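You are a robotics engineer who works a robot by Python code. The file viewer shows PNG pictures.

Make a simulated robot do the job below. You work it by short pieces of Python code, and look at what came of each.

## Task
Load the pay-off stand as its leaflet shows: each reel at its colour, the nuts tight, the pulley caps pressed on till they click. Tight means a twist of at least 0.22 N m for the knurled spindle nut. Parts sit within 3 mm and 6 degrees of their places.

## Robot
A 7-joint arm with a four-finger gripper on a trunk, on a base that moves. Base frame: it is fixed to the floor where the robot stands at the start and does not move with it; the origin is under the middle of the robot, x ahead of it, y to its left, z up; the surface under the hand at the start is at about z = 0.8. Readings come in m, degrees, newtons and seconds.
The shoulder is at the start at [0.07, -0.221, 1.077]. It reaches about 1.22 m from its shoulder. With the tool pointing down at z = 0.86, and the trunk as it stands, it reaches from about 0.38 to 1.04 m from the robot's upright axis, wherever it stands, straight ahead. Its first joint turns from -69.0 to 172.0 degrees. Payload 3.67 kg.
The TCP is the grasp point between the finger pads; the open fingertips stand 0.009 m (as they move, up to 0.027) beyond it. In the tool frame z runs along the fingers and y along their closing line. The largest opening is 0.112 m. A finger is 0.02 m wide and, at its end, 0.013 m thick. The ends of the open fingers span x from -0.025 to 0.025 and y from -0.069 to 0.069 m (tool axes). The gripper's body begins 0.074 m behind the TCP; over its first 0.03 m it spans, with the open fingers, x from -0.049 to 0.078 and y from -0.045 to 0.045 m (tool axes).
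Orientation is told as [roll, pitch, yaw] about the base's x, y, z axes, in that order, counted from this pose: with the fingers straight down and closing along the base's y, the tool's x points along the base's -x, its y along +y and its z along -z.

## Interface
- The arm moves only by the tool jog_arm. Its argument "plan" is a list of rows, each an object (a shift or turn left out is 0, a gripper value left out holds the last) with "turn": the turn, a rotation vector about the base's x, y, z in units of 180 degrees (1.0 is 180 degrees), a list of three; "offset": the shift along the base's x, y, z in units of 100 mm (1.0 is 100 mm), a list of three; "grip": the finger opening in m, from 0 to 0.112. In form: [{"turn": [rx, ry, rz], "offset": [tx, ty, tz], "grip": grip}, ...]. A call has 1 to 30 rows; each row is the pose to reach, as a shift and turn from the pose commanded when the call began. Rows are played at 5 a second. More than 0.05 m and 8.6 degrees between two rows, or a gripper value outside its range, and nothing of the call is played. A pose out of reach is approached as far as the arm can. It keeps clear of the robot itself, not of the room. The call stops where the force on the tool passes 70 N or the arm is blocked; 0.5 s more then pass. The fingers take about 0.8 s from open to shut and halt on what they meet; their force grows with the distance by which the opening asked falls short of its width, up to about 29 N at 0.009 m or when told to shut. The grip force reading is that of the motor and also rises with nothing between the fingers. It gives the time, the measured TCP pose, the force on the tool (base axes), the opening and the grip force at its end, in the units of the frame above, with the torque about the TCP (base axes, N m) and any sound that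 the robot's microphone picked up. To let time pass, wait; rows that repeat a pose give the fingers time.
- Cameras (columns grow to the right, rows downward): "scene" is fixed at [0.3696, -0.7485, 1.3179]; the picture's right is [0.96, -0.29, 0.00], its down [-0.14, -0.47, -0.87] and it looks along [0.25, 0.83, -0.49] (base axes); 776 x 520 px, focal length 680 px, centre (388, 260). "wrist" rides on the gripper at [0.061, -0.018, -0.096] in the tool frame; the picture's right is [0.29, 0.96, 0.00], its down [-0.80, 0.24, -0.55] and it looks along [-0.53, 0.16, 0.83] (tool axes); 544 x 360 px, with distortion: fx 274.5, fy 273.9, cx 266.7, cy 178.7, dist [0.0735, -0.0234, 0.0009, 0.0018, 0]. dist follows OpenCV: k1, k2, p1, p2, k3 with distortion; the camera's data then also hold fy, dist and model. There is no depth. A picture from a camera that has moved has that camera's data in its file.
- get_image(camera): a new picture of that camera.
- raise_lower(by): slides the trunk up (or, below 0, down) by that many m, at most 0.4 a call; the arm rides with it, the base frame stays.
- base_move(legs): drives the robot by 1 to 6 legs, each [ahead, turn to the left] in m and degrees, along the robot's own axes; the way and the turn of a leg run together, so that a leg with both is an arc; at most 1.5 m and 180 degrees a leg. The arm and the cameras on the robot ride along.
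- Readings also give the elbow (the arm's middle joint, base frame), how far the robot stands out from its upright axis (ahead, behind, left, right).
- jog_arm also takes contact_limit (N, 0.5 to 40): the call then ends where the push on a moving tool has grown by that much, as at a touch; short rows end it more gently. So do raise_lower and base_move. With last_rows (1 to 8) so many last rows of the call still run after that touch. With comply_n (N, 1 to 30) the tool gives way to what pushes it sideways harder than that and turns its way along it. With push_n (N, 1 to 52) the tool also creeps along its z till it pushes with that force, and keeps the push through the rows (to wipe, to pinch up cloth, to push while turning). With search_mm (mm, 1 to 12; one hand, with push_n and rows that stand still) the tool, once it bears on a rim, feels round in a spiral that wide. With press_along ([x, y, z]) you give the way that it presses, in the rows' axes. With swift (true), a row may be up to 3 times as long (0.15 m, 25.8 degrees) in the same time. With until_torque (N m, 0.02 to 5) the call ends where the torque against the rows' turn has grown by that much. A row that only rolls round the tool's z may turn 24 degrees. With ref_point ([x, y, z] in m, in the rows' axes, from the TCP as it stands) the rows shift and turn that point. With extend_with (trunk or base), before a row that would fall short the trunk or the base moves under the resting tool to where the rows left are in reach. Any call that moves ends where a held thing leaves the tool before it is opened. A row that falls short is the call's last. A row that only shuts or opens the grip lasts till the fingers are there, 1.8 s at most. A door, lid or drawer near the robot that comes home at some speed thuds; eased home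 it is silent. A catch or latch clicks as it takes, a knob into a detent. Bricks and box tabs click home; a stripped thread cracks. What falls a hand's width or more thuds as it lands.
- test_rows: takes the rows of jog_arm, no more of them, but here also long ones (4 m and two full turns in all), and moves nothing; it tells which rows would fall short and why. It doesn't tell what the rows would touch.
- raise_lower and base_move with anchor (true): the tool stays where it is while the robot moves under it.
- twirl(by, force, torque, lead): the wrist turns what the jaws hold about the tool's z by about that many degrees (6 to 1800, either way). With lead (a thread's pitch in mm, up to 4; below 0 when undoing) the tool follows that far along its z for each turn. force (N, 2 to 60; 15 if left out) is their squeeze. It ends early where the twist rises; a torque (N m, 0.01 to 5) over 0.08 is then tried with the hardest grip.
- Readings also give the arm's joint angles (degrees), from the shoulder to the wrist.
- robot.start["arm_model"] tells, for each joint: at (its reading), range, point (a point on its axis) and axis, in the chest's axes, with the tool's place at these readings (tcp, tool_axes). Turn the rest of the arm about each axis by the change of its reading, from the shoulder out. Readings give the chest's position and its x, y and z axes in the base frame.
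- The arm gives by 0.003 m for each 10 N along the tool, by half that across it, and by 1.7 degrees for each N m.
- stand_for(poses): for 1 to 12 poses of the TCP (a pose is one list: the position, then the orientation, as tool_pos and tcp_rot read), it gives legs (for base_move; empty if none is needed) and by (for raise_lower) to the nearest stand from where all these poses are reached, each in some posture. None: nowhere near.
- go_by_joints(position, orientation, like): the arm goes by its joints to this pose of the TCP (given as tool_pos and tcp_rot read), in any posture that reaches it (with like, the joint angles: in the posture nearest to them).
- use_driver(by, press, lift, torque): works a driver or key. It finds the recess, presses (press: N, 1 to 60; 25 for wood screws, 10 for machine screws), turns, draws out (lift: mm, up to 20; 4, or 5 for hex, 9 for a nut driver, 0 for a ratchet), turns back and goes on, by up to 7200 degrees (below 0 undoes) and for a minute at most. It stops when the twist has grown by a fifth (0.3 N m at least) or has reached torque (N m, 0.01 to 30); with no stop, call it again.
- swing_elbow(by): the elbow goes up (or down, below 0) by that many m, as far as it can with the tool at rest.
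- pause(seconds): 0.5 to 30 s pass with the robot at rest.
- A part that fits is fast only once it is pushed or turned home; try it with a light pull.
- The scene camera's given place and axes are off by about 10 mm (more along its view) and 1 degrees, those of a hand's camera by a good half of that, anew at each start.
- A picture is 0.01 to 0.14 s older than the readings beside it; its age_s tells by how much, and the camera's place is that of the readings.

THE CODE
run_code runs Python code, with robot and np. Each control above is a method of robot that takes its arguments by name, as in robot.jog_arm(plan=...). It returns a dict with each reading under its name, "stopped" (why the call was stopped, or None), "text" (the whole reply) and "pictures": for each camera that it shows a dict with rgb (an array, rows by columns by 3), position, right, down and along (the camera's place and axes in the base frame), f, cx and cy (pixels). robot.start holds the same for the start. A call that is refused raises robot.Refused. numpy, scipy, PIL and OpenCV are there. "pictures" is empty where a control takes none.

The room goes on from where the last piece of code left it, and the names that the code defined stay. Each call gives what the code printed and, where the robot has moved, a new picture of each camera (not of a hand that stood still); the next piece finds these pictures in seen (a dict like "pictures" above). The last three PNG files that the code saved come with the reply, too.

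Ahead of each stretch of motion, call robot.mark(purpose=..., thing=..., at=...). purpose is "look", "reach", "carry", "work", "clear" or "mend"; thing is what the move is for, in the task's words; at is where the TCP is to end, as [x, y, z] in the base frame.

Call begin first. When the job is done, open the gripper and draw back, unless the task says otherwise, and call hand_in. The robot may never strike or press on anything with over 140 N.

Request:
begin()

```text
The code runs in /workdir/runs/start0.
time: 0.0
tool_pos: [0.4252, 0.4739, 1.1104]
tcp_rot: [0.0, 0.0, 0.0]
force: [0.0, -0.1, 0.6]
torque: [0.02, 0.02, -0.01]
gripper_width: 0.1122
finger_force: 0.2
joint angles: [118.9, -20.6, 95.9, 78.6, 117.3, 90.6, -79.2]
elbow: [0.4825, -0.0027, 1.3086]
trunk travel left (down, up): [-0.525, 0.315]
robot x, y, heading: [0.0038, -0.0023, -0.1]
stands out: [0.575, 0.28, 0.551, 0.308]
chest position: [0.0005, -0.0003, 1.0779]
chest axes: [[1.0, 0.0, -0.0002], [0.0, 1.0, -0.0001], [0.0002, 0.0001, 1.0]]
at 0 s; pictures: scene, wrist
```

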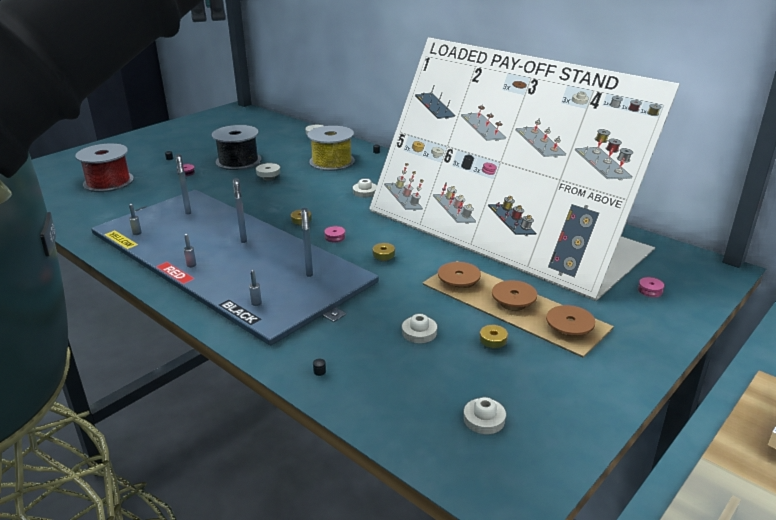

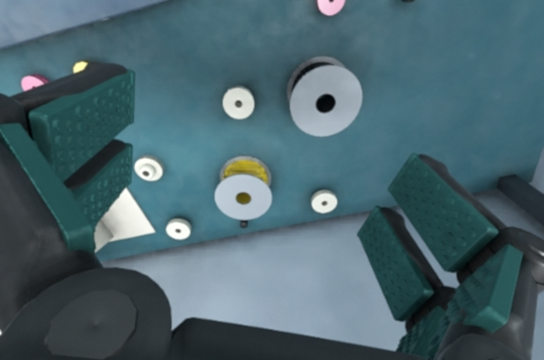

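```python
from PIL import Image
import cv2, os
print(robot.start.keys())
for k,v in robot.start.items():
    if k not in ('pictures',): print(k, v)
sc=robot.start['pictures']['scene']
print({k:v for k,v in sc.items() if k!='rgb'})
wr=robot.start['pictures']['wrist']
print({k:v for k,v in wr.items() if k!='rgb'})
def crop(img,box,s,name):
    im=Image.fromarray(img).crop(box); im=im.resize((int(im.width*s),int(im.height*s)),Image.LANCZOS); im.save(name)
crop(sc['rgb'],(360,25,690,305),4,'leaf.png')
crop(sc['rgb'],(60,110,410,390),4,'left.png')
crop(sc['rgb'],(300,200,700,450),3.5,'right.png')
```

```text
dict_keys(['stopped', 'text', 'time', 'tool_pos', 'tcp_rot', 'force', 'torque', 'gripper_width', 'finger_force', 'joint angles', 'elbow', 'trunk travel left (down, up)', 'robot x, y, heading', 'stands out', 'chest position', 'chest axes', 'pictures', 'arm_model'])
stopped None
text time: 0.0
tool_pos: [0.4252, 0.4739, 1.1104]
tcp_rot: [0.0, 0.0, 0.0]
force: [0.0, -0.1, 0.6]
torque: [0.02, 0.02, -0.01]
gripper_width: 0.1122
finger_force: 0.2
joint angles: [118.9, -20.6, 95.9, 78.6, 117.3, 90.6, -79.2]
elbow: [0.4825, -0.0027, 1.3086]
trunk travel left (down, up): [-0.525, 0.315]
robot x, y, heading: [0.0038, -0.0023, -0.1]
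stands out: [0.575, 0.28, 0.551, 0.308]
chest position: [0.0005, -0.0003, 1.0779]
chest axes: [[1.0, 0.0, -0.0002], [0.0, 1.0, -0.0001], [0.0002, 0.0001, 1.0]]
time 0.0
tool_pos [0.4252, 0.4739, 1.1104]
tcp_rot [0.0, 0.0, 0.0]
force [0.0, -0.1, 0.6]
torque [0.02, 0.02, -0.01]
gripper_width 0.1122
finger_force 0.2
joint angles [118.9, -20.6, 95.9, 78.6, 117.3, 90.6, -79.2]
elbow [0.4825, -0.0027, 1.3086]
trunk travel left (down, up) [-0.525, 0.315]
robot x, y, heading [0.0038, -0.0023, -0.1]
stands out [0.575, 0.28, 0.551, 0.308]
chest position [0.0005, -0.0003, 1.0779]
chest axes [[1.0, 0.0, -0.0002], [0.0, 1.0, -0.0001], [0.0002, 0.0001, 1.0]]
arm_model {'at': [118.87, -20.6, 95.87, 78.64, 117.3, 90.64, -79.18], 'range': [[-66.0, 170.0], [-23.0, 147.0], [-147.0, 147.0], [2.0, 144.0], [-164.0, 164.0], [-115.0, 115.0], [-172.0, 172.0]], 'point': [[0.0698, -0.1363, 0.0001], [0.0698, -0.2216, 0.0001], [0.1977, -0.1667, 0.0706], [0.483, -0.0046, 0.2322], [0.4862, 0.1522, 0.2508], [0.425, 0.4728, 0.2544], [0.425, 0.4728, 0.1994]], 'axis': [[0.0, -1.0, -0.0001], [0.4829, 0.0001, -0.8757], [0.8197, 0.3518, 0.4521], [-0.4489, -0.0959, 0.8884], [-0.1875, 0.9822, 0.0112], [-0.9823, -0.1875, -0.0003], [0.0003, 0.0001, -1.0]], 'slides': [False, False, False, False, False, False, False], 'tcp': [0.425, 0.4728, 0.0329], 'tool_axes': [[-1.0, 0.0002, -0.0003], [0.0002, 1.0, 0.0001], [0.0003, 0.0001, -1.0]]}
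{'position': array([ 0.3696, -0.7485,  1.3179]), 'right': array([ 0.957 , -0.2901,  0.    ]), 'down': array([-0.143 , -0.4718, -0.87  ]), 'along': array([ 0.2524,  0.8326, -0.493 ]), 'f': 680.1, 'cx': 388.0, 'cy': 260.0, 'age_s': 0.09}
{'position': array([0.3641, 0.4564, 1.2064]), 'right': array([-2.867e-01,  9.580e-01,  1.000e-04]), 'down': array([0.7967, 0.2384, 0.5554]), 'along': array([ 0.5321,  0.1593, -0.8316]), 'f': 274.5, 'cx': 266.7, 'cy': 178.7, 'fy': 273.9, 'dist': array([ 0.0735, -0.0234,  0.0009,  0.0018,  0.    ]), 'model': 'radial', 'age_s': 0.038}
at 0 s; pictures: leaf.png, left.png, right.png
```

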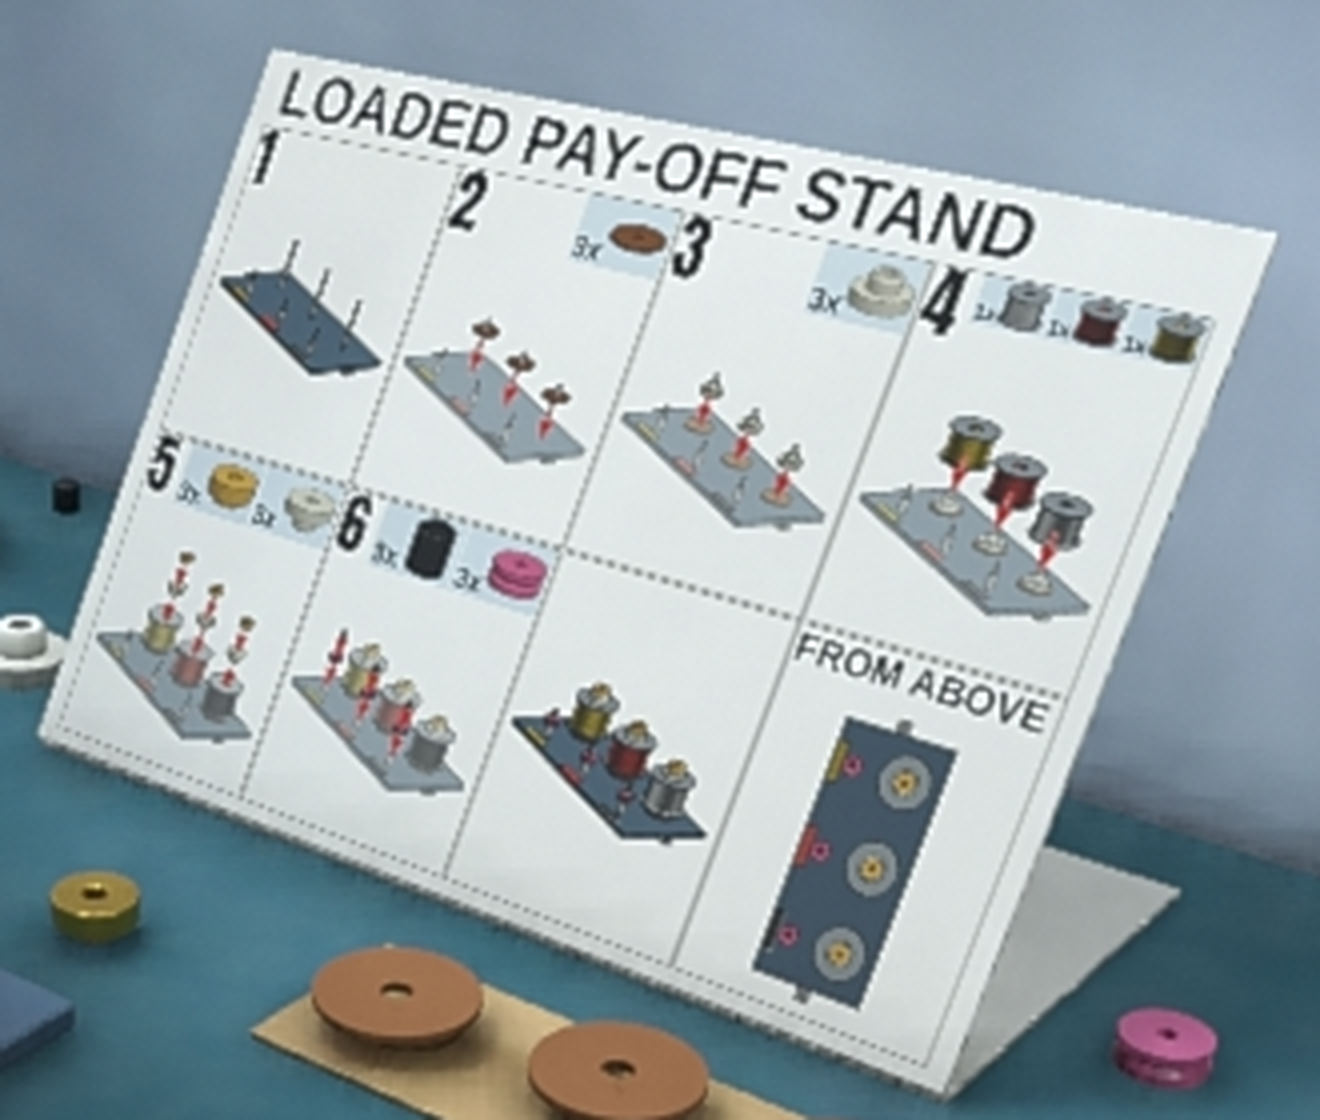

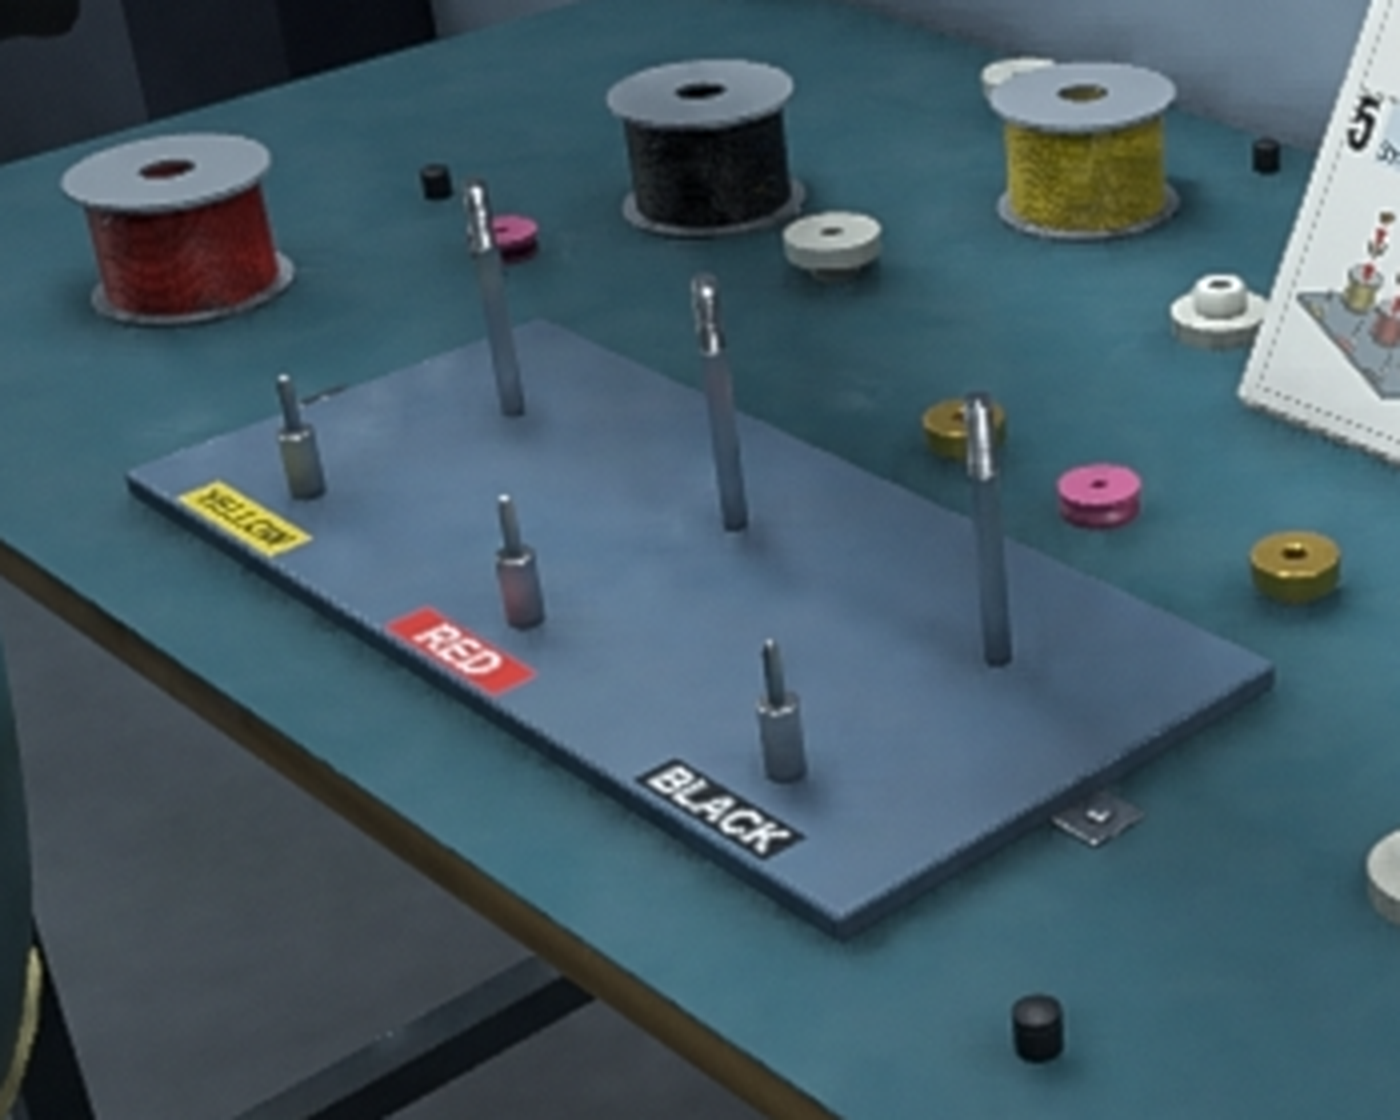

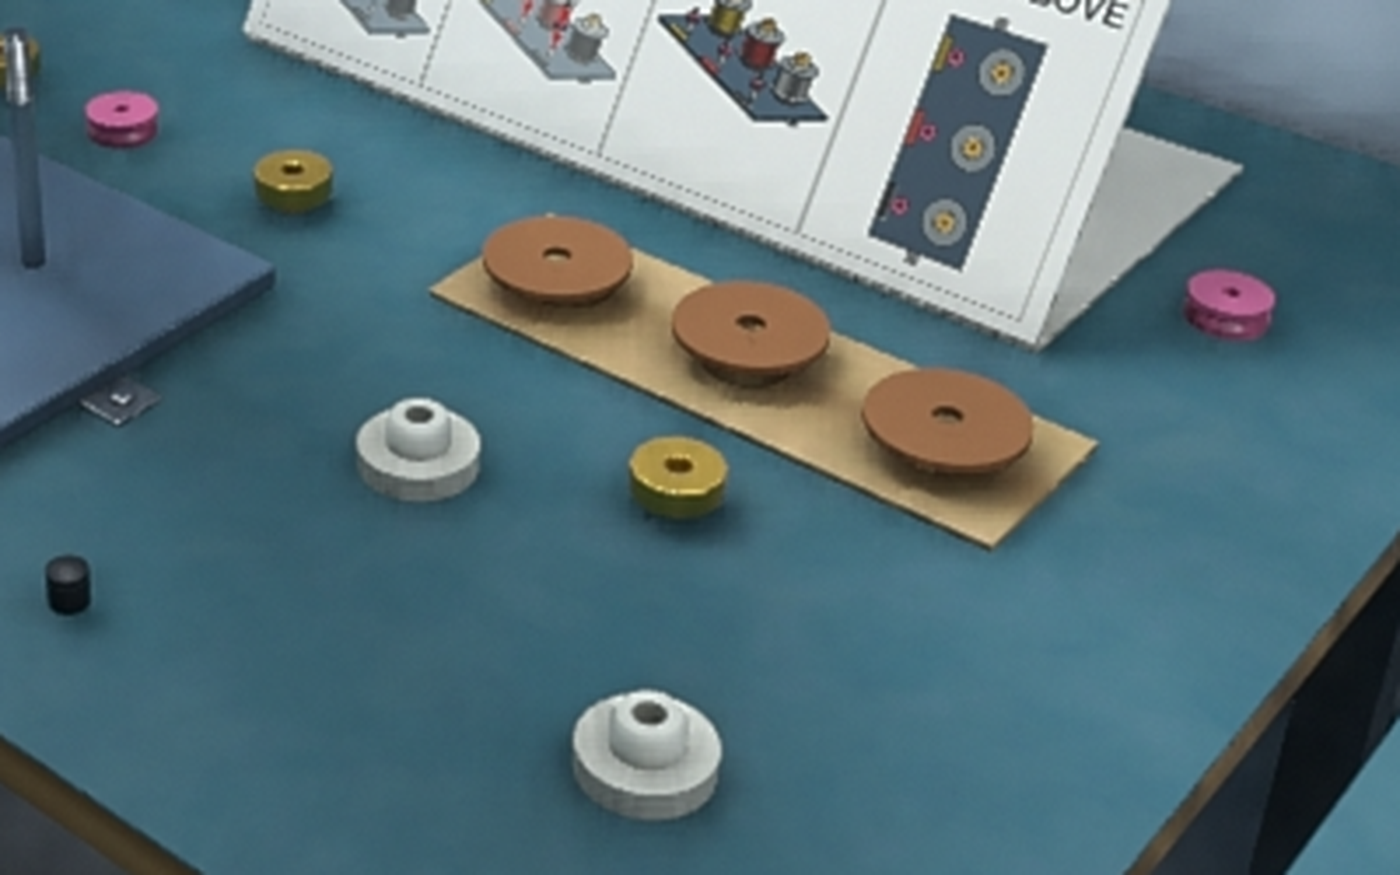

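```python
crop(wr['rgb'],(0,0,544,360),3,'w.png')
ims=[robot.get_image(camera='scene') for i in range(6)]
print(ims[0].keys(), ims[0]['time'])
A=np.array([i['pictures']['scene']['rgb'] for i in ims]).astype(float)
print(A.std(0).mean())
S0=A.mean(0).round().astype(np.uint8)
# rectify leaflet
src=np.float32([[428,37],[679,83],[597,299],[369.5,209.5]])
dst=np.float32([[0,0],[1700,0],[1700,1200],[0,1200]])
H=cv2.getPerspectiveTransform(src,dst)
Image.fromarray(cv2.warpPerspective(S0,H,(1700,1200),flags=cv2.INTER_CUBIC)).save('leafr.png')
def ray(p,u,v):
    if 'dist' in p:
        K=np.array([[p['f'],0,p['cx']],[0,p['fy'],p['cy']],[0,0,1]])
        x,y=cv2.undistortPoints(np.array([[[u,v]]],float),K,np.array(p['dist'],float))[0,0]
    else:
        x,y=(u-p['cx'])/p['f'],(v-p['cy'])/p['f']
    return x*np.array(p['right'])+y*np.array(p['down'])+np.array(p['along'])
def onz(p,u,v,z):
    d=ray(p,u,v); o=np.array(p['position']); return o+d*(z-o[2])/d[2]
for n,(u,v,z) in dict(plateFL=(92,229,.806),plateFR=(270,340,.806),plateBR=(378,277,.806),plateBL=(194,190,.806),
   spY=(188,213,.806),spR=(243.5,241,.806),spB=(309,275,.806),pY=(137,233,.806),pR=(191,265,.806),pB=(256,303,.806),
   d1=(459,273,.815),d2=(514.5,293,.815),d3=(571,318.5,.815),c1=(419.5,331,.805),c2=(485,418,.805),c3=(365,189,.805),
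   n1=(493.5,338,.805),n2=(383.5,253,.805),n3=(301,218,.805),pk1=(651,287,.805),pk2=(335,234,.805),pk3=(188,169,.805),
   cap1=(319,368,.805),cap2=(169,156,.805),cap3=(376,149,.805),rr=(108,182,.8),rb=(238,161,.8),ry=(332,161,.8),u1=(268,170,.815),
   lf1=(369.5,209.5,.8),lf2=(597,299,.8)).items(): print(n,onz(sc,u,v,z).round(4))
```

```text
Traceback (most recent call last):
  File "code2", line 4, in <module>
    print(ims[0].keys(), ims[0]['time'])
                         ~~~~~~^^^^^^^^
KeyError: 'time'
at 0 s; pictures: w.png
```

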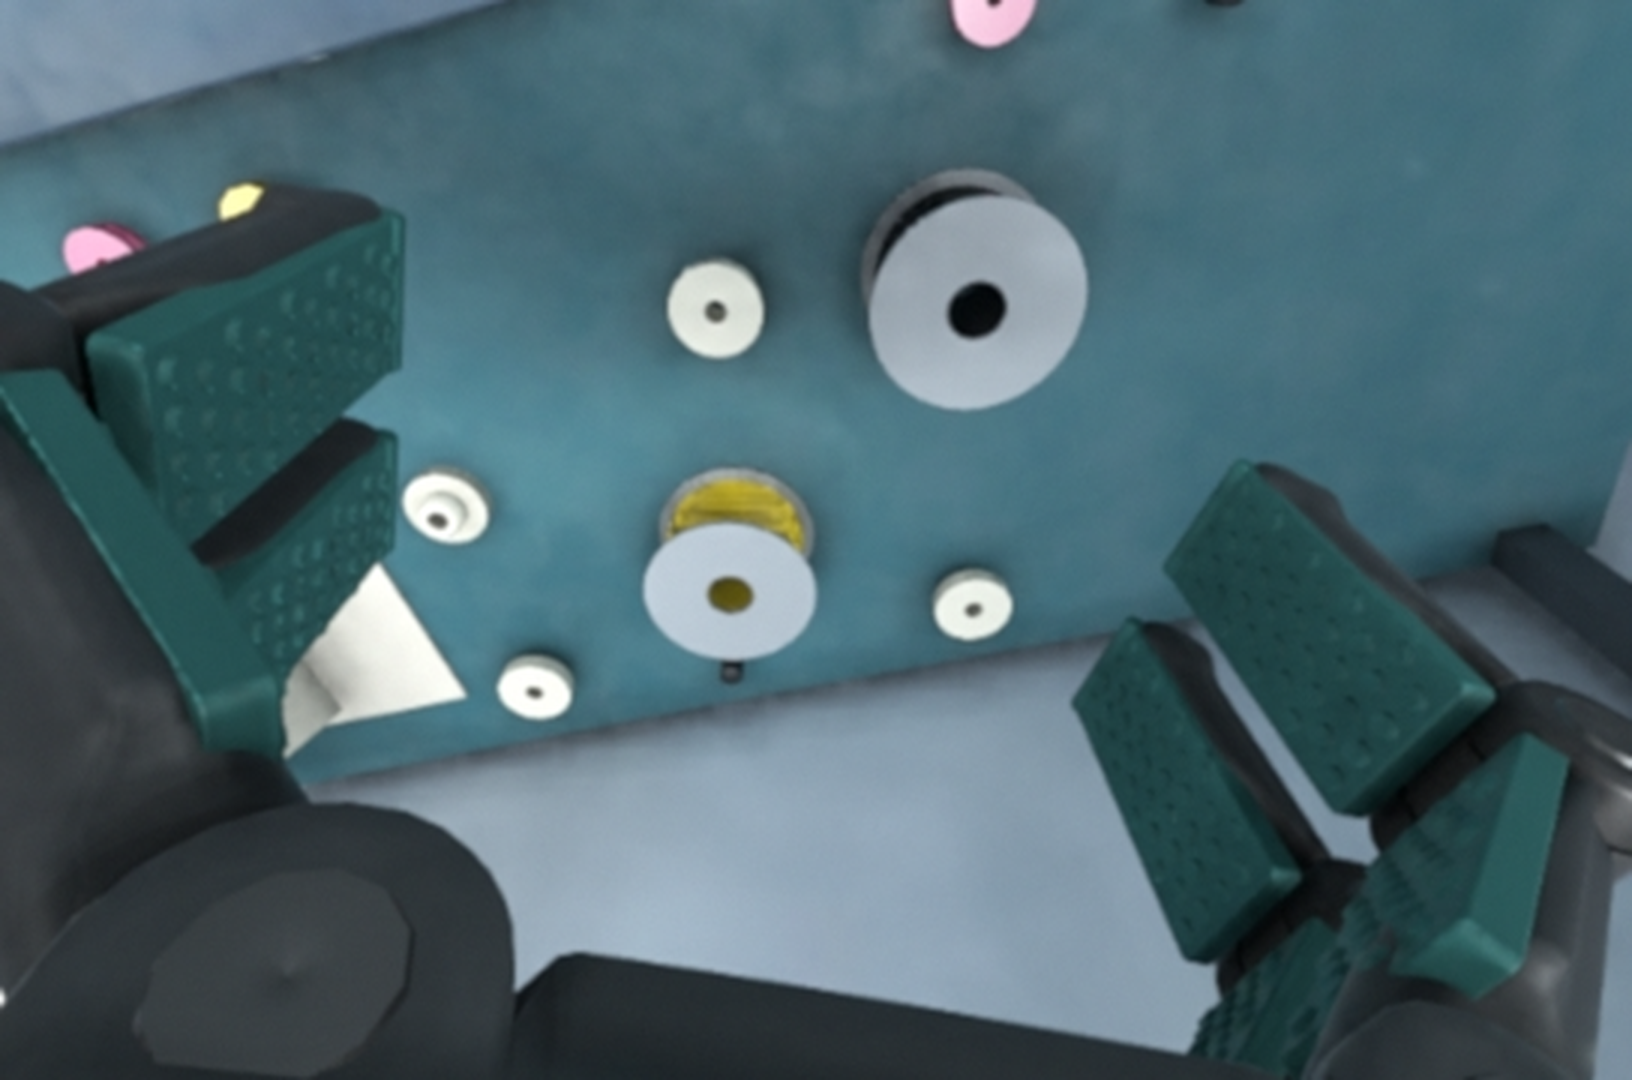

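```python
print(ims[0].keys())
A=np.array([i['pictures']['scene']['rgb'] for i in ims]).astype(float)
print(A.std(0).mean())
S0=A.mean(0).round().astype(np.uint8)
src=np.float32([[428,37],[679,83],[597,299],[369.5,209.5]])
dst=np.float32([[0,0],[1700,0],[1700,1200],[0,1200]])
H=cv2.getPerspectiveTransform(src,dst)
Image.fromarray(cv2.warpPerspective(S0,H,(1700,1200),flags=cv2.INTER_CUBIC)).save('leafr.png')
def ray(p,u,v):
    if 'dist' in p:
        K=np.array([[p['f'],0,p['cx']],[0,p['fy'],p['cy']],[0,0,1]])
        x,y=cv2.undistortPoints(np.array([[[u,v]]],float),K,np.array(p['dist'],float))[0,0]
    else:
        x,y=(u-p['cx'])/p['f'],(v-p['cy'])/p['f']
    return x*np.array(p['right'])+y*np.array(p['down'])+np.array(p['along'])
def onz(p,u,v,z):
    d=ray(p,u,v); o=np.array(p['position']); return o+d*(z-o[2])/d[2]
for n,(u,v,z) in dict(plateFL=(92,229,.806),plateFR=(270,340,.806),plateBR=(378,277,.806),plateBL=(194,190,.806),
   spY=(188,213,.806),spR=(243.5,241,.806),spB=(309,275,.806),pY=(137,233,.806),pR=(191,265,.806),pB=(256,303,.806),
   d1=(459,273,.815),d2=(514.5,293,.815),d3=(571,318.5,.815),c1=(419.5,331,.805),c2=(485,418,.805),c3=(365,189,.805),
   n1=(493.5,338,.805),n2=(383.5,253,.805),n3=(301,218,.805),pk1=(651,287,.805),pk2=(335,234,.805),pk3=(188,169,.805),
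   cap1=(319,368,.805),cap2=(169,156,.805),cap3=(376,149,.805),rr=(108,182,.8),rb=(238,161,.8),ry=(332,161,.8),u1=(268,170,.815),
   lf1=(369.5,209.5,.8),lf2=(597,299,.8)).items(): print(n,onz(sc,u,v,z).round(4))
def tri(obs):
    A=np.zeros((3,3));b=np.zeros(3)
    for p,u,v in obs:
        d=ray(p,u,v);d/=np.linalg.norm(d);M=np.eye(3)-np.outer(d,d);A+=M;b+=M@np.array(p['position'])
    X=np.linalg.solve(A,b)
    res=[np.linalg.norm(np.cross(X-np.array(p['position']),ray(p,u,v)/np.linalg.norm(ray(p,u,v)))) for p,u,v in obs]
    return X.round(4),np.round(res,4)
print('rb top',tri([(sc,235,132.5),(wr,325.3,103)]))
print('ry top',tri([(sc,330.3,133),(wr,243,198)]))
print('u1 top',tri([(sc,267.6,167.6),(wr,238.3,103.6)]))
print('c3 top',tri([(sc,364.7,181),(wr,145.5,173)]))
print('cap3',tri([(sc,376,146),(wr,243.5,224)]))
crop(S0,(60,110,410,390),4,'left.png')
```

```text
dict_keys(['stopped', 'text', 'taken', 'pictures'])
0.6632417628726486
plateFL [0.1916 0.3585 0.806 ]
plateFR [ 0.4294 -0.037   0.806 ]
plateBR [0.6031 0.072  0.806 ]
plateBL [0.3622 0.4745 0.806 ]
spY [0.347  0.3755 0.806 ]
spR [0.4276 0.2426 0.806 ]
spB [0.5076 0.1069 0.806 ]
pY [0.2634 0.3216 0.806 ]
pR [0.3431 0.1875 0.806 ]
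pB [0.4234 0.054  0.806 ]
d1 [0.7146 0.0343 0.815 ]
d2 [ 0.7675 -0.0384  0.815 ]
d3 [ 0.8103 -0.1162  0.815 ]
c1 [ 0.6172 -0.0721  0.805 ]
c2 [ 0.632  -0.2456  0.805 ]
c3 [0.6693 0.3887 0.805 ]
n1 [ 0.7022 -0.1139  0.805 ]
n2 [0.6319 0.1409 0.805 ]
n3 [0.5317 0.301  0.805 ]
pk1 [ 0.9693 -0.0663  0.805 ]
pk2 [0.5741 0.2257 0.805 ]
pk3 [0.3561 0.5876 0.805 ]
cap1 [ 0.4774 -0.1089  0.805 ]
cap2 [0.3213 0.6738 0.805 ]
cap3 [0.7478 0.5881 0.805 ]
rr [0.2047 0.5767 0.8   ]
rb [0.4575 0.616  0.8   ]
ry [0.6444 0.5594 0.8   ]
u1 [0.506  0.5108 0.815 ]
lf1 [0.6561 0.3099 0.8   ]
lf2 [ 0.8831 -0.0651  0.8   ]
rb top (array([0.451 , 0.5547, 0.8812]), array([0.0031, 0.0031]))
ry top (array([0.6253, 0.4958, 0.8789]), array([0.0062, 0.0062]))
u1 top (array([0.4961, 0.4548, 0.8409]), array([0.0037, 0.0037]))
c3 top (array([0.6514, 0.3403, 0.8385]), array([0.0061, 0.0061]))
cap3 (array([0.7221, 0.5171, 0.833 ]), array([0.008, 0.008]))
at 0 s; pictures: leafr.png, left.png
```

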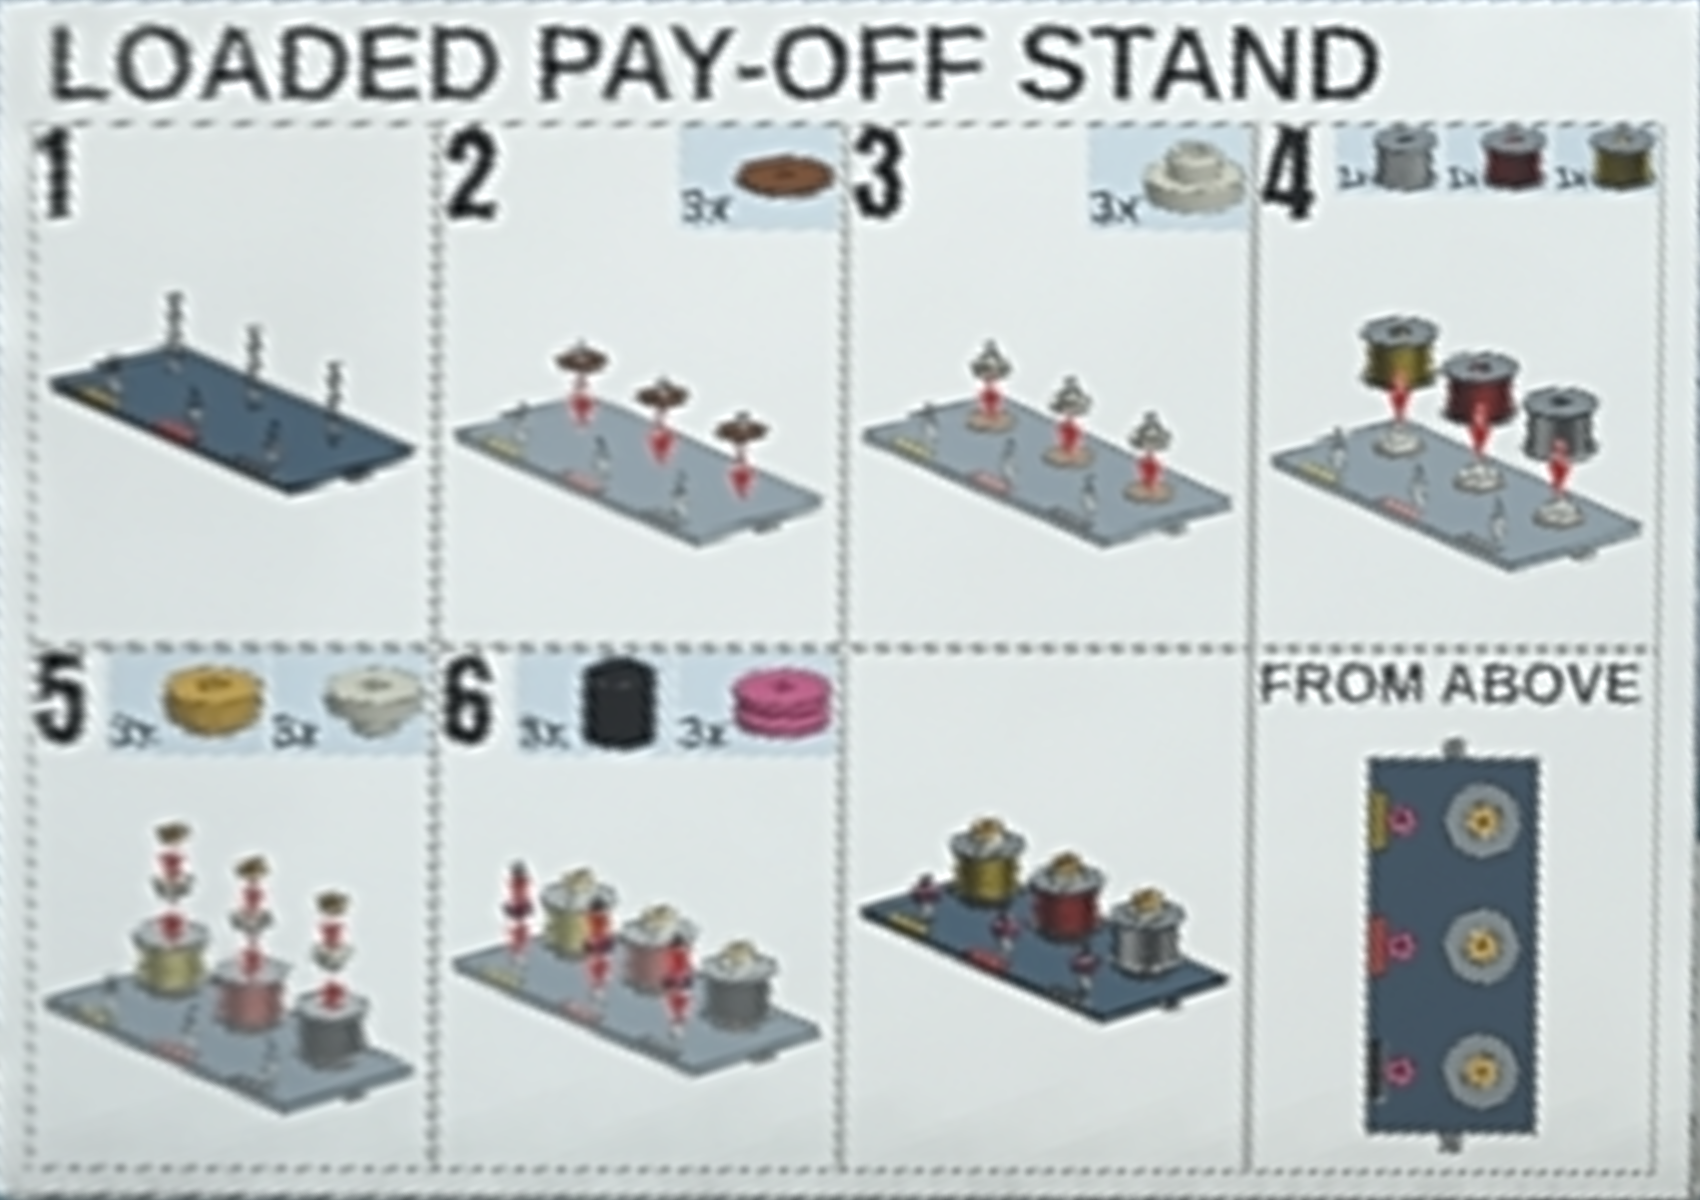

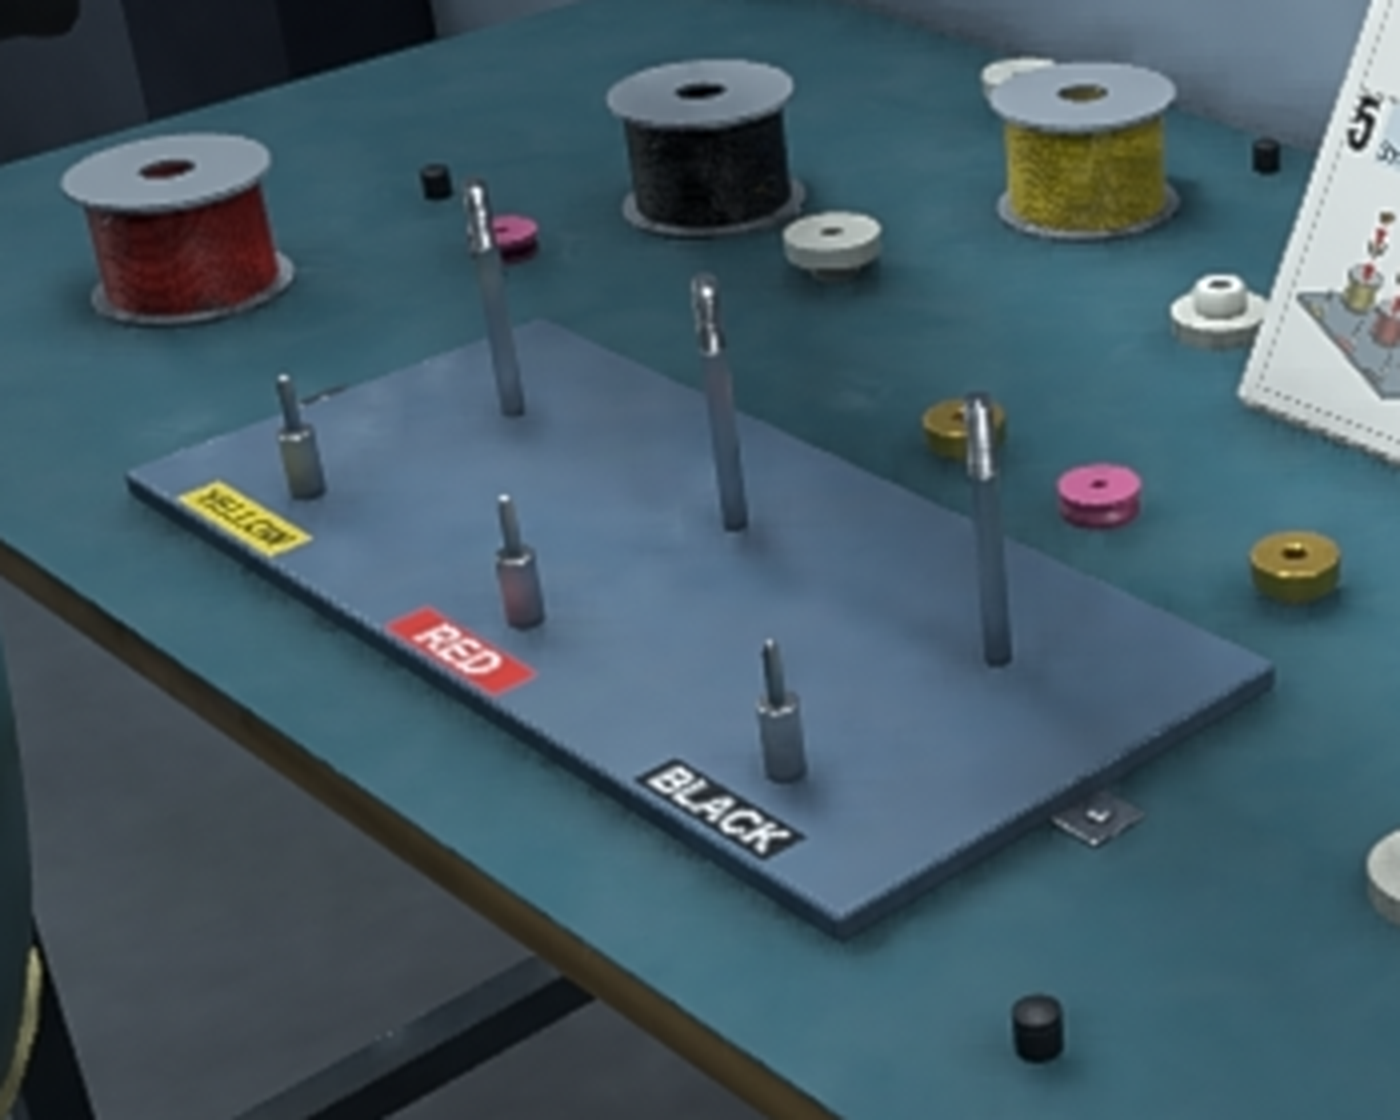

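```python
from scipy.spatial.transform import Rotation as Rot
import pickle, time
P0={}
for n,(u,v,z) in dict(spY=(188,213,.826),spR=(243.5,241,.826),spB=(309,275,.826),pY=(137,233,.826),pR=(191,265,.826),pB=(256,303,.826),
   d1=(459,273,.835),d2=(514.5,293,.835),d3=(571,318.5,.835),c1=(419.5,331,.825),c2=(485,418,.825),c3=(365,189,.825),
   n1=(493.5,338,.825),n2=(383.5,253,.825),n3=(301,218,.825),pk1=(651,287,.825),pk2=(335,234,.825),pk3=(188,169,.825),
   cap1=(319,368,.825),cap2=(169,156,.825),cap3=(376,149,.825),rr=(108,182,.82),rb=(238,161,.82),ry=(332,161,.82),u1=(268,170,.835)).items():
    P0[n]=onz(sc,u,v,z)
P0['u2']=onz(wr,324.3,203,.84);P0['u3']=onz(wr,178.3,230.5,.84)
for n,p in P0.items():
    r=[robot.stand_for(poses=[[p[0],p[1],z,0,0,30]]) for z in (0.845,1.0)]
    print(n,p.round(3),[(x.get('legs'),x.get('by')) for x in r])
print(r[0])
# spindle height
for n,(u,v) in dict(spY=(179,156),spR=(236,179.5),spB=(304.5,209),pY=(131,204),pR=(186,234),pB=(252.5,270)).items():
    d=ray(sc,u,v);o=sc['position'];t=np.dot(P0[n][:2]-o[:2],d[:2])/np.dot(d[:2],d[:2]);print(n,(o+t*d-P0[n]).round(4))
```

```text
spY [0.348 0.332 0.826] [([], 0.0), ([], 0.0)]
spR [0.425 0.204 0.826] [([], 0.0), ([], 0.0)]
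spB [0.502 0.073 0.826] [([], 0.0), ([], 0.0)]
pY [0.268 0.28  0.826] [([], 0.0), ([], 0.0)]
pR [0.344 0.151 0.826] [([], 0.0), ([], 0.0)]
pB [0.421 0.023 0.826] [([], 0.0), ([], 0.0)]
d1 [0.701 0.003 0.835] [([], 0.0), ([], 0.0)]
d2 [ 0.752 -0.067  0.835] [([], 0.0), ([], 0.0)]
d3 [ 0.793 -0.141  0.835] [([], 0.0), ([], 0.0)]
c1 [ 0.608 -0.098  0.825] [([], 0.0), ([], 0.0)]
c2 [ 0.622 -0.265  0.825] [([], 0.0), ([], 0.0)]
c3 [0.658 0.344 0.825] [([[0.0, -90.0], [-0.075, 0.0], [0.0, 90.0]], 0.0), ([[0.0, -90.0], [-0.075, 0.0], [0.0, 90.0]], 0.0)]
n1 [ 0.689 -0.139  0.825] [([], 0.0), ([], 0.0)]
n2 [0.622 0.106 0.825] [([], 0.0), ([], 0.0)]
n3 [0.525 0.26  0.825] [([], 0.0), ([], 0.0)]
pk1 [ 0.946 -0.093  0.825] [([[0.075, 0.0]], 0.0), ([[0.0, 45.0], [0.1061, 0.0], [0.0, -45.0]], 0.1)]
pk2 [0.566 0.188 0.825] [([], 0.0), ([], 0.0)]
pk3 [0.357 0.536 0.825] [([[0.0, -90.0], [-0.075, 0.0], [0.0, 90.0]], 0.0), ([[0.0, -90.0], [-0.075, 0.0], [0.0, 90.0]], 0.0)]
cap1 [ 0.473 -0.134  0.825] [([], 0.0), ([], 0.0)]
cap2 [0.323 0.618 0.825] [([[0.0, -63.4], [-0.1677, 0.0], [0.0, 63.4]], 0.0), ([[0.0, -63.4], [-0.1677, 0.0], [0.0, 63.4]], 0.0)]
cap3 [0.733 0.536 0.825] [([[0.0, 45.0], [0.2121, 0.0], [0.0, -45.0]], 0.1), ([[0.0, 45.0], [0.2121, 0.0], [0.0, -45.0]], 0.1)]
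rr [0.211 0.525 0.82 ] [([[0.0, 15.0]], 0.0), ([[0.0, 15.0]], 0.0)]
rb [0.454 0.563 0.82 ] [([[0.0, -90.0], [-0.075, 0.0], [0.0, 90.0]], 0.0), ([[0.0, -90.0], [-0.075, 0.0], [0.0, 90.0]], 0.1)]
ry [0.634 0.509 0.82 ] [([[0.0, 63.4], [0.1677, 0.0], [0.0, -63.4]], 0.1), ([[0.0, 63.4], [0.1677, 0.0], [0.0, -63.4]], 0.1)]
u1 [0.501 0.461 0.835] [([], 0.0), ([[0.075, 0.0]], 0.0)]
u2 [0.618 0.634 0.84 ] [([[0.0, 71.6], [0.2372, 0.0], [0.0, -71.6]], 0.1), ([[0.0, 71.6], [0.2372, 0.0], [0.0, -71.6]], 0.1)]
u3 [0.753 0.405 0.84 ] [([[0.0, 63.4], [0.1677, 0.0], [0.0, -63.4]], 0.1), ([[0.0, 26.6], [0.1677, 0.0], [0.0, -26.6]], 0.1)]
{'stopped': None, 'text': 'legs: [[0.0, 63.4], [0.1677, 0.0], [0.0, -63.4]]\nby: 0.1', 'legs': [[0.0, 63.4], [0.1677, 0.0], [0.0, -63.4]], 'by': 0.1, 'pictures': {}}
spY [0.0002 0.     0.1007]
spR [-0.0003  0.      0.1023]
spB [-1.000e-04  0.000e+00  1.028e-01]
pY [-0.0001 -0.      0.0503]
pR [0.0001 0.     0.0505]
pB [ 0.0003 -0.      0.0504]
at 0 s; pictures: scene, wrist
```

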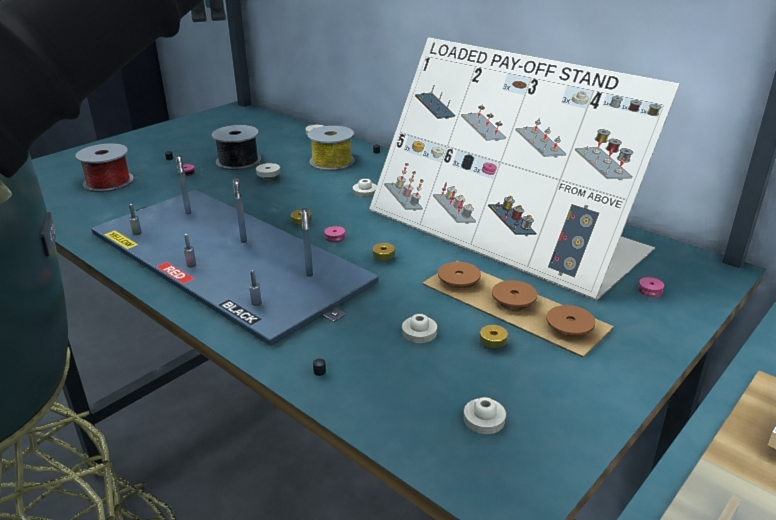

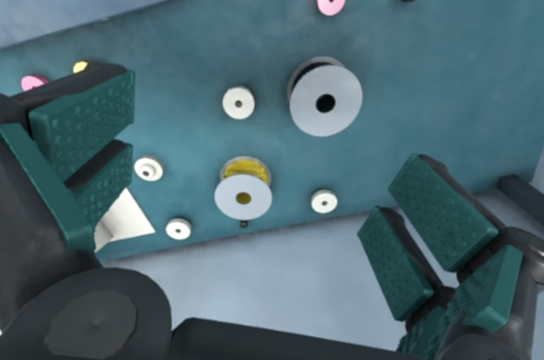

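```python
def Rm(rpy): return Rot.from_euler('xyz',rpy,degrees=True)
cur=np.array(robot.start['tool_pos'])
def test(p,yaw):
    try:
        r=robot.test_rows(plan=[dict(offset=list((np.array([p[0],p[1],1.05])-cur)*10),turn=[0,0,yaw/180]),dict(offset=list((np.array(p)-cur)*10),turn=[0,0,yaw/180])])
        return r['text'].replace('\n',' | ')
    except robot.Refused as e: return str(e)
for n in ['c3','pk1','pk3','cap2','cap3','rr','rb','ry','u1','u2','u3','pY','c2']:
    print(n,test([*P0[n][:2],0.845],30))
for yaw in (0,30,60):
    ps=[[*P0[n][:2],0.845,0,0,yaw] for n in ['pk1','cap2','cap3','rr','u2','u3','pY','c2','pB','pR','cap1']]
    print(yaw,robot.stand_for(poses=ps)['text'])
for u,v in [(60,248),(200,345),(440,516),(570,516),(765,268),(240,103),(40,160)]:
    print(onz(sc,u,v,0.82).round(3))
```

```text
c3 every row is in reach
pk1 every row is in reach
pk3 would fall short: row 1, 2 (row 1: joint 2 at its end (1 is at the shoulder); short by 0.071 m and 19.0 degrees; no clear posture reaches the last pose from here; it does with the tool turned by [26.0, 15.0, 0.0] degrees about the base axes; with extend_with the robot looks for a place from which the rows are in reach)
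cap2 would fall short: row 1, 2 (row 1: joint 2 at its end (1 is at the shoulder); short by 0.158 m and 25.0 degrees; no clear posture reaches the last pose from here; with extend_with the robot looks for a place from which the rows are in reach)
cap3 would fall short: row 1, 2 (row 1: joint 2 at its end (1 is at the shoulder); short by 0.197 m and 18.0 degrees; no clear posture reaches the last pose from here; it does with the tool turned by [29.0, -8.0, 0.0] degrees about the base axes; with extend_with the robot looks for a place from which the rows are in reach)
rr would fall short: row 1, 2 (row 1: the arm would meet the robot's body; short by 0.165 m and 22.0 degrees; no clear posture reaches the last pose from here; with extend_with the robot looks for a place from which the rows are in reach)
rb would fall short: row 1, 2 (row 1: joint 2 at its end (1 is at the shoulder); short by 0.08 m and 22.0 degrees; no clear posture reaches the last pose from here; it does with the tool turned by [26.0, 15.0, 0.0] degrees about the base axes; with extend_with the robot looks for a place from which the rows are in reach)
ry would fall short: row 1, 2 (row 1: joint 2 at its end (1 is at the shoulder); short by 0.076 m and 11.0 degrees; no clear posture reaches the last pose from here; it does with the tool turned by [13.0, 7.0, 0.0] degrees about the base axes; with extend_with the robot looks for a place from which the rows are in reach)
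u1 every row is in reach
u2 would fall short: row 1, 2 (row 1: joint 2 at its end (1 is at the shoulder); short by 0.215 m and 25.0 degrees; no clear posture reaches the last pose from here; with extend_with the robot looks for a place from which the rows are in reach)
u3 every row is in reach
pY every row is in reach
c2 every row is in reach
0 legs: [[0.0, 63.4], [0.1677, 0.0], [0.0, -48.4]]
by: 0.3
30 legs: [[0.0, 63.4], [0.1677, 0.0], [0.0, -48.4]]
by: 0.3
60 legs: [[0.0, 63.4], [0.1677, 0.0], [0.0, -48.4]]
by: 0.3
[0.154 0.274 0.82 ]
[ 0.345 -0.042  0.82 ]
[ 0.535 -0.364  0.82 ]
[ 0.646 -0.398  0.82 ]
[ 1.143 -0.089  0.82 ]
[0.501 0.964 0.82 ]
[0.075 0.684 0.82 ]
at 0 s; pictures: scene, wrist
```

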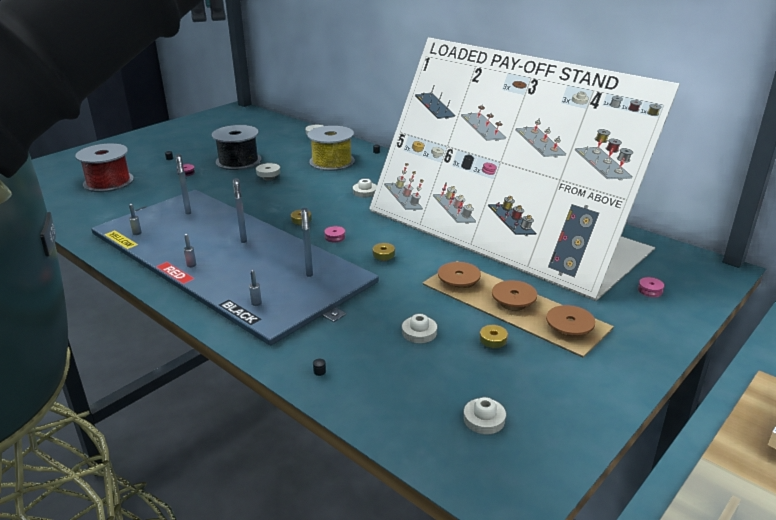

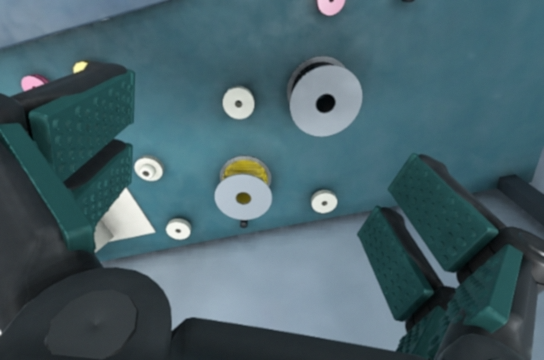

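```python
crop(S0,(0,150,260,520),3,'rob.png')
names=['pk1','cap2','cap3','rr','rb','ry','u2','u3','pY','c2','pB','pR','cap1','spY','spR','spB','d3']
for th in (30,40,50,60):
  for by in (0.0,0.1,0.2,0.3):
    Rz=Rot.from_euler('z',-th,degrees=True)
    bad=[]
    for n in names:
        p=Rz.apply([*P0[n][:2],0])
        r=robot.stand_for(poses=[[p[0],p[1],z-by,0,0,30-th] for z in (0.845,0.98)])
        if r.get('legs') or r.get('by') or r.get('legs') is None: bad.append(n)
    print(th,by,bad)
```

```text
30 0.0 ['cap3', 'ry', 'u2', 'u3', 'pB', 'pR', 'cap1']
30 0.1 ['cap3', 'ry', 'u2', 'u3', 'pB', 'pR', 'cap1']
30 0.2 ['cap2', 'cap3', 'ry', 'u2', 'u3', 'pB', 'pR', 'cap1']
30 0.3 ['pk1', 'cap2', 'cap3', 'rb', 'ry', 'u2', 'u3', 'pB', 'cap1']
40 0.0 ['cap3', 'u2', 'pB', 'pR', 'cap1', 'spB']
40 0.1 ['cap3', 'u2', 'pB', 'pR', 'cap1', 'spB']
40 0.2 ['cap3', 'u2', 'pB', 'pR', 'cap1', 'spB']
40 0.3 ['cap2', 'cap3', 'ry', 'u2', 'u3', 'pB', 'pR', 'cap1']
50 0.0 ['cap3', 'u2', 'pY', 'pB', 'pR', 'cap1', 'spR', 'spB']
50 0.1 ['cap3', 'u2', 'pY', 'pB', 'pR', 'cap1', 'spR', 'spB']
50 0.2 ['cap3', 'u2', 'pB', 'pR', 'cap1', 'spR', 'spB']
50 0.3 ['cap3', 'u2', 'pB', 'pR', 'cap1', 'spB']
60 0.0 ['pY', 'pB', 'pR', 'cap1', 'spR', 'spB']
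60 0.1 ['pY', 'pB', 'pR', 'cap1', 'spR', 'spB']
60 0.2 ['u2', 'pY', 'pB', 'pR', 'cap1', 'spR', 'spB']
60 0.3 ['cap3', 'u2', 'pY', 'pB', 'pR', 'cap1', 'spR', 'spB']
at 0 s; pictures: scene, wrist, rob.png
```

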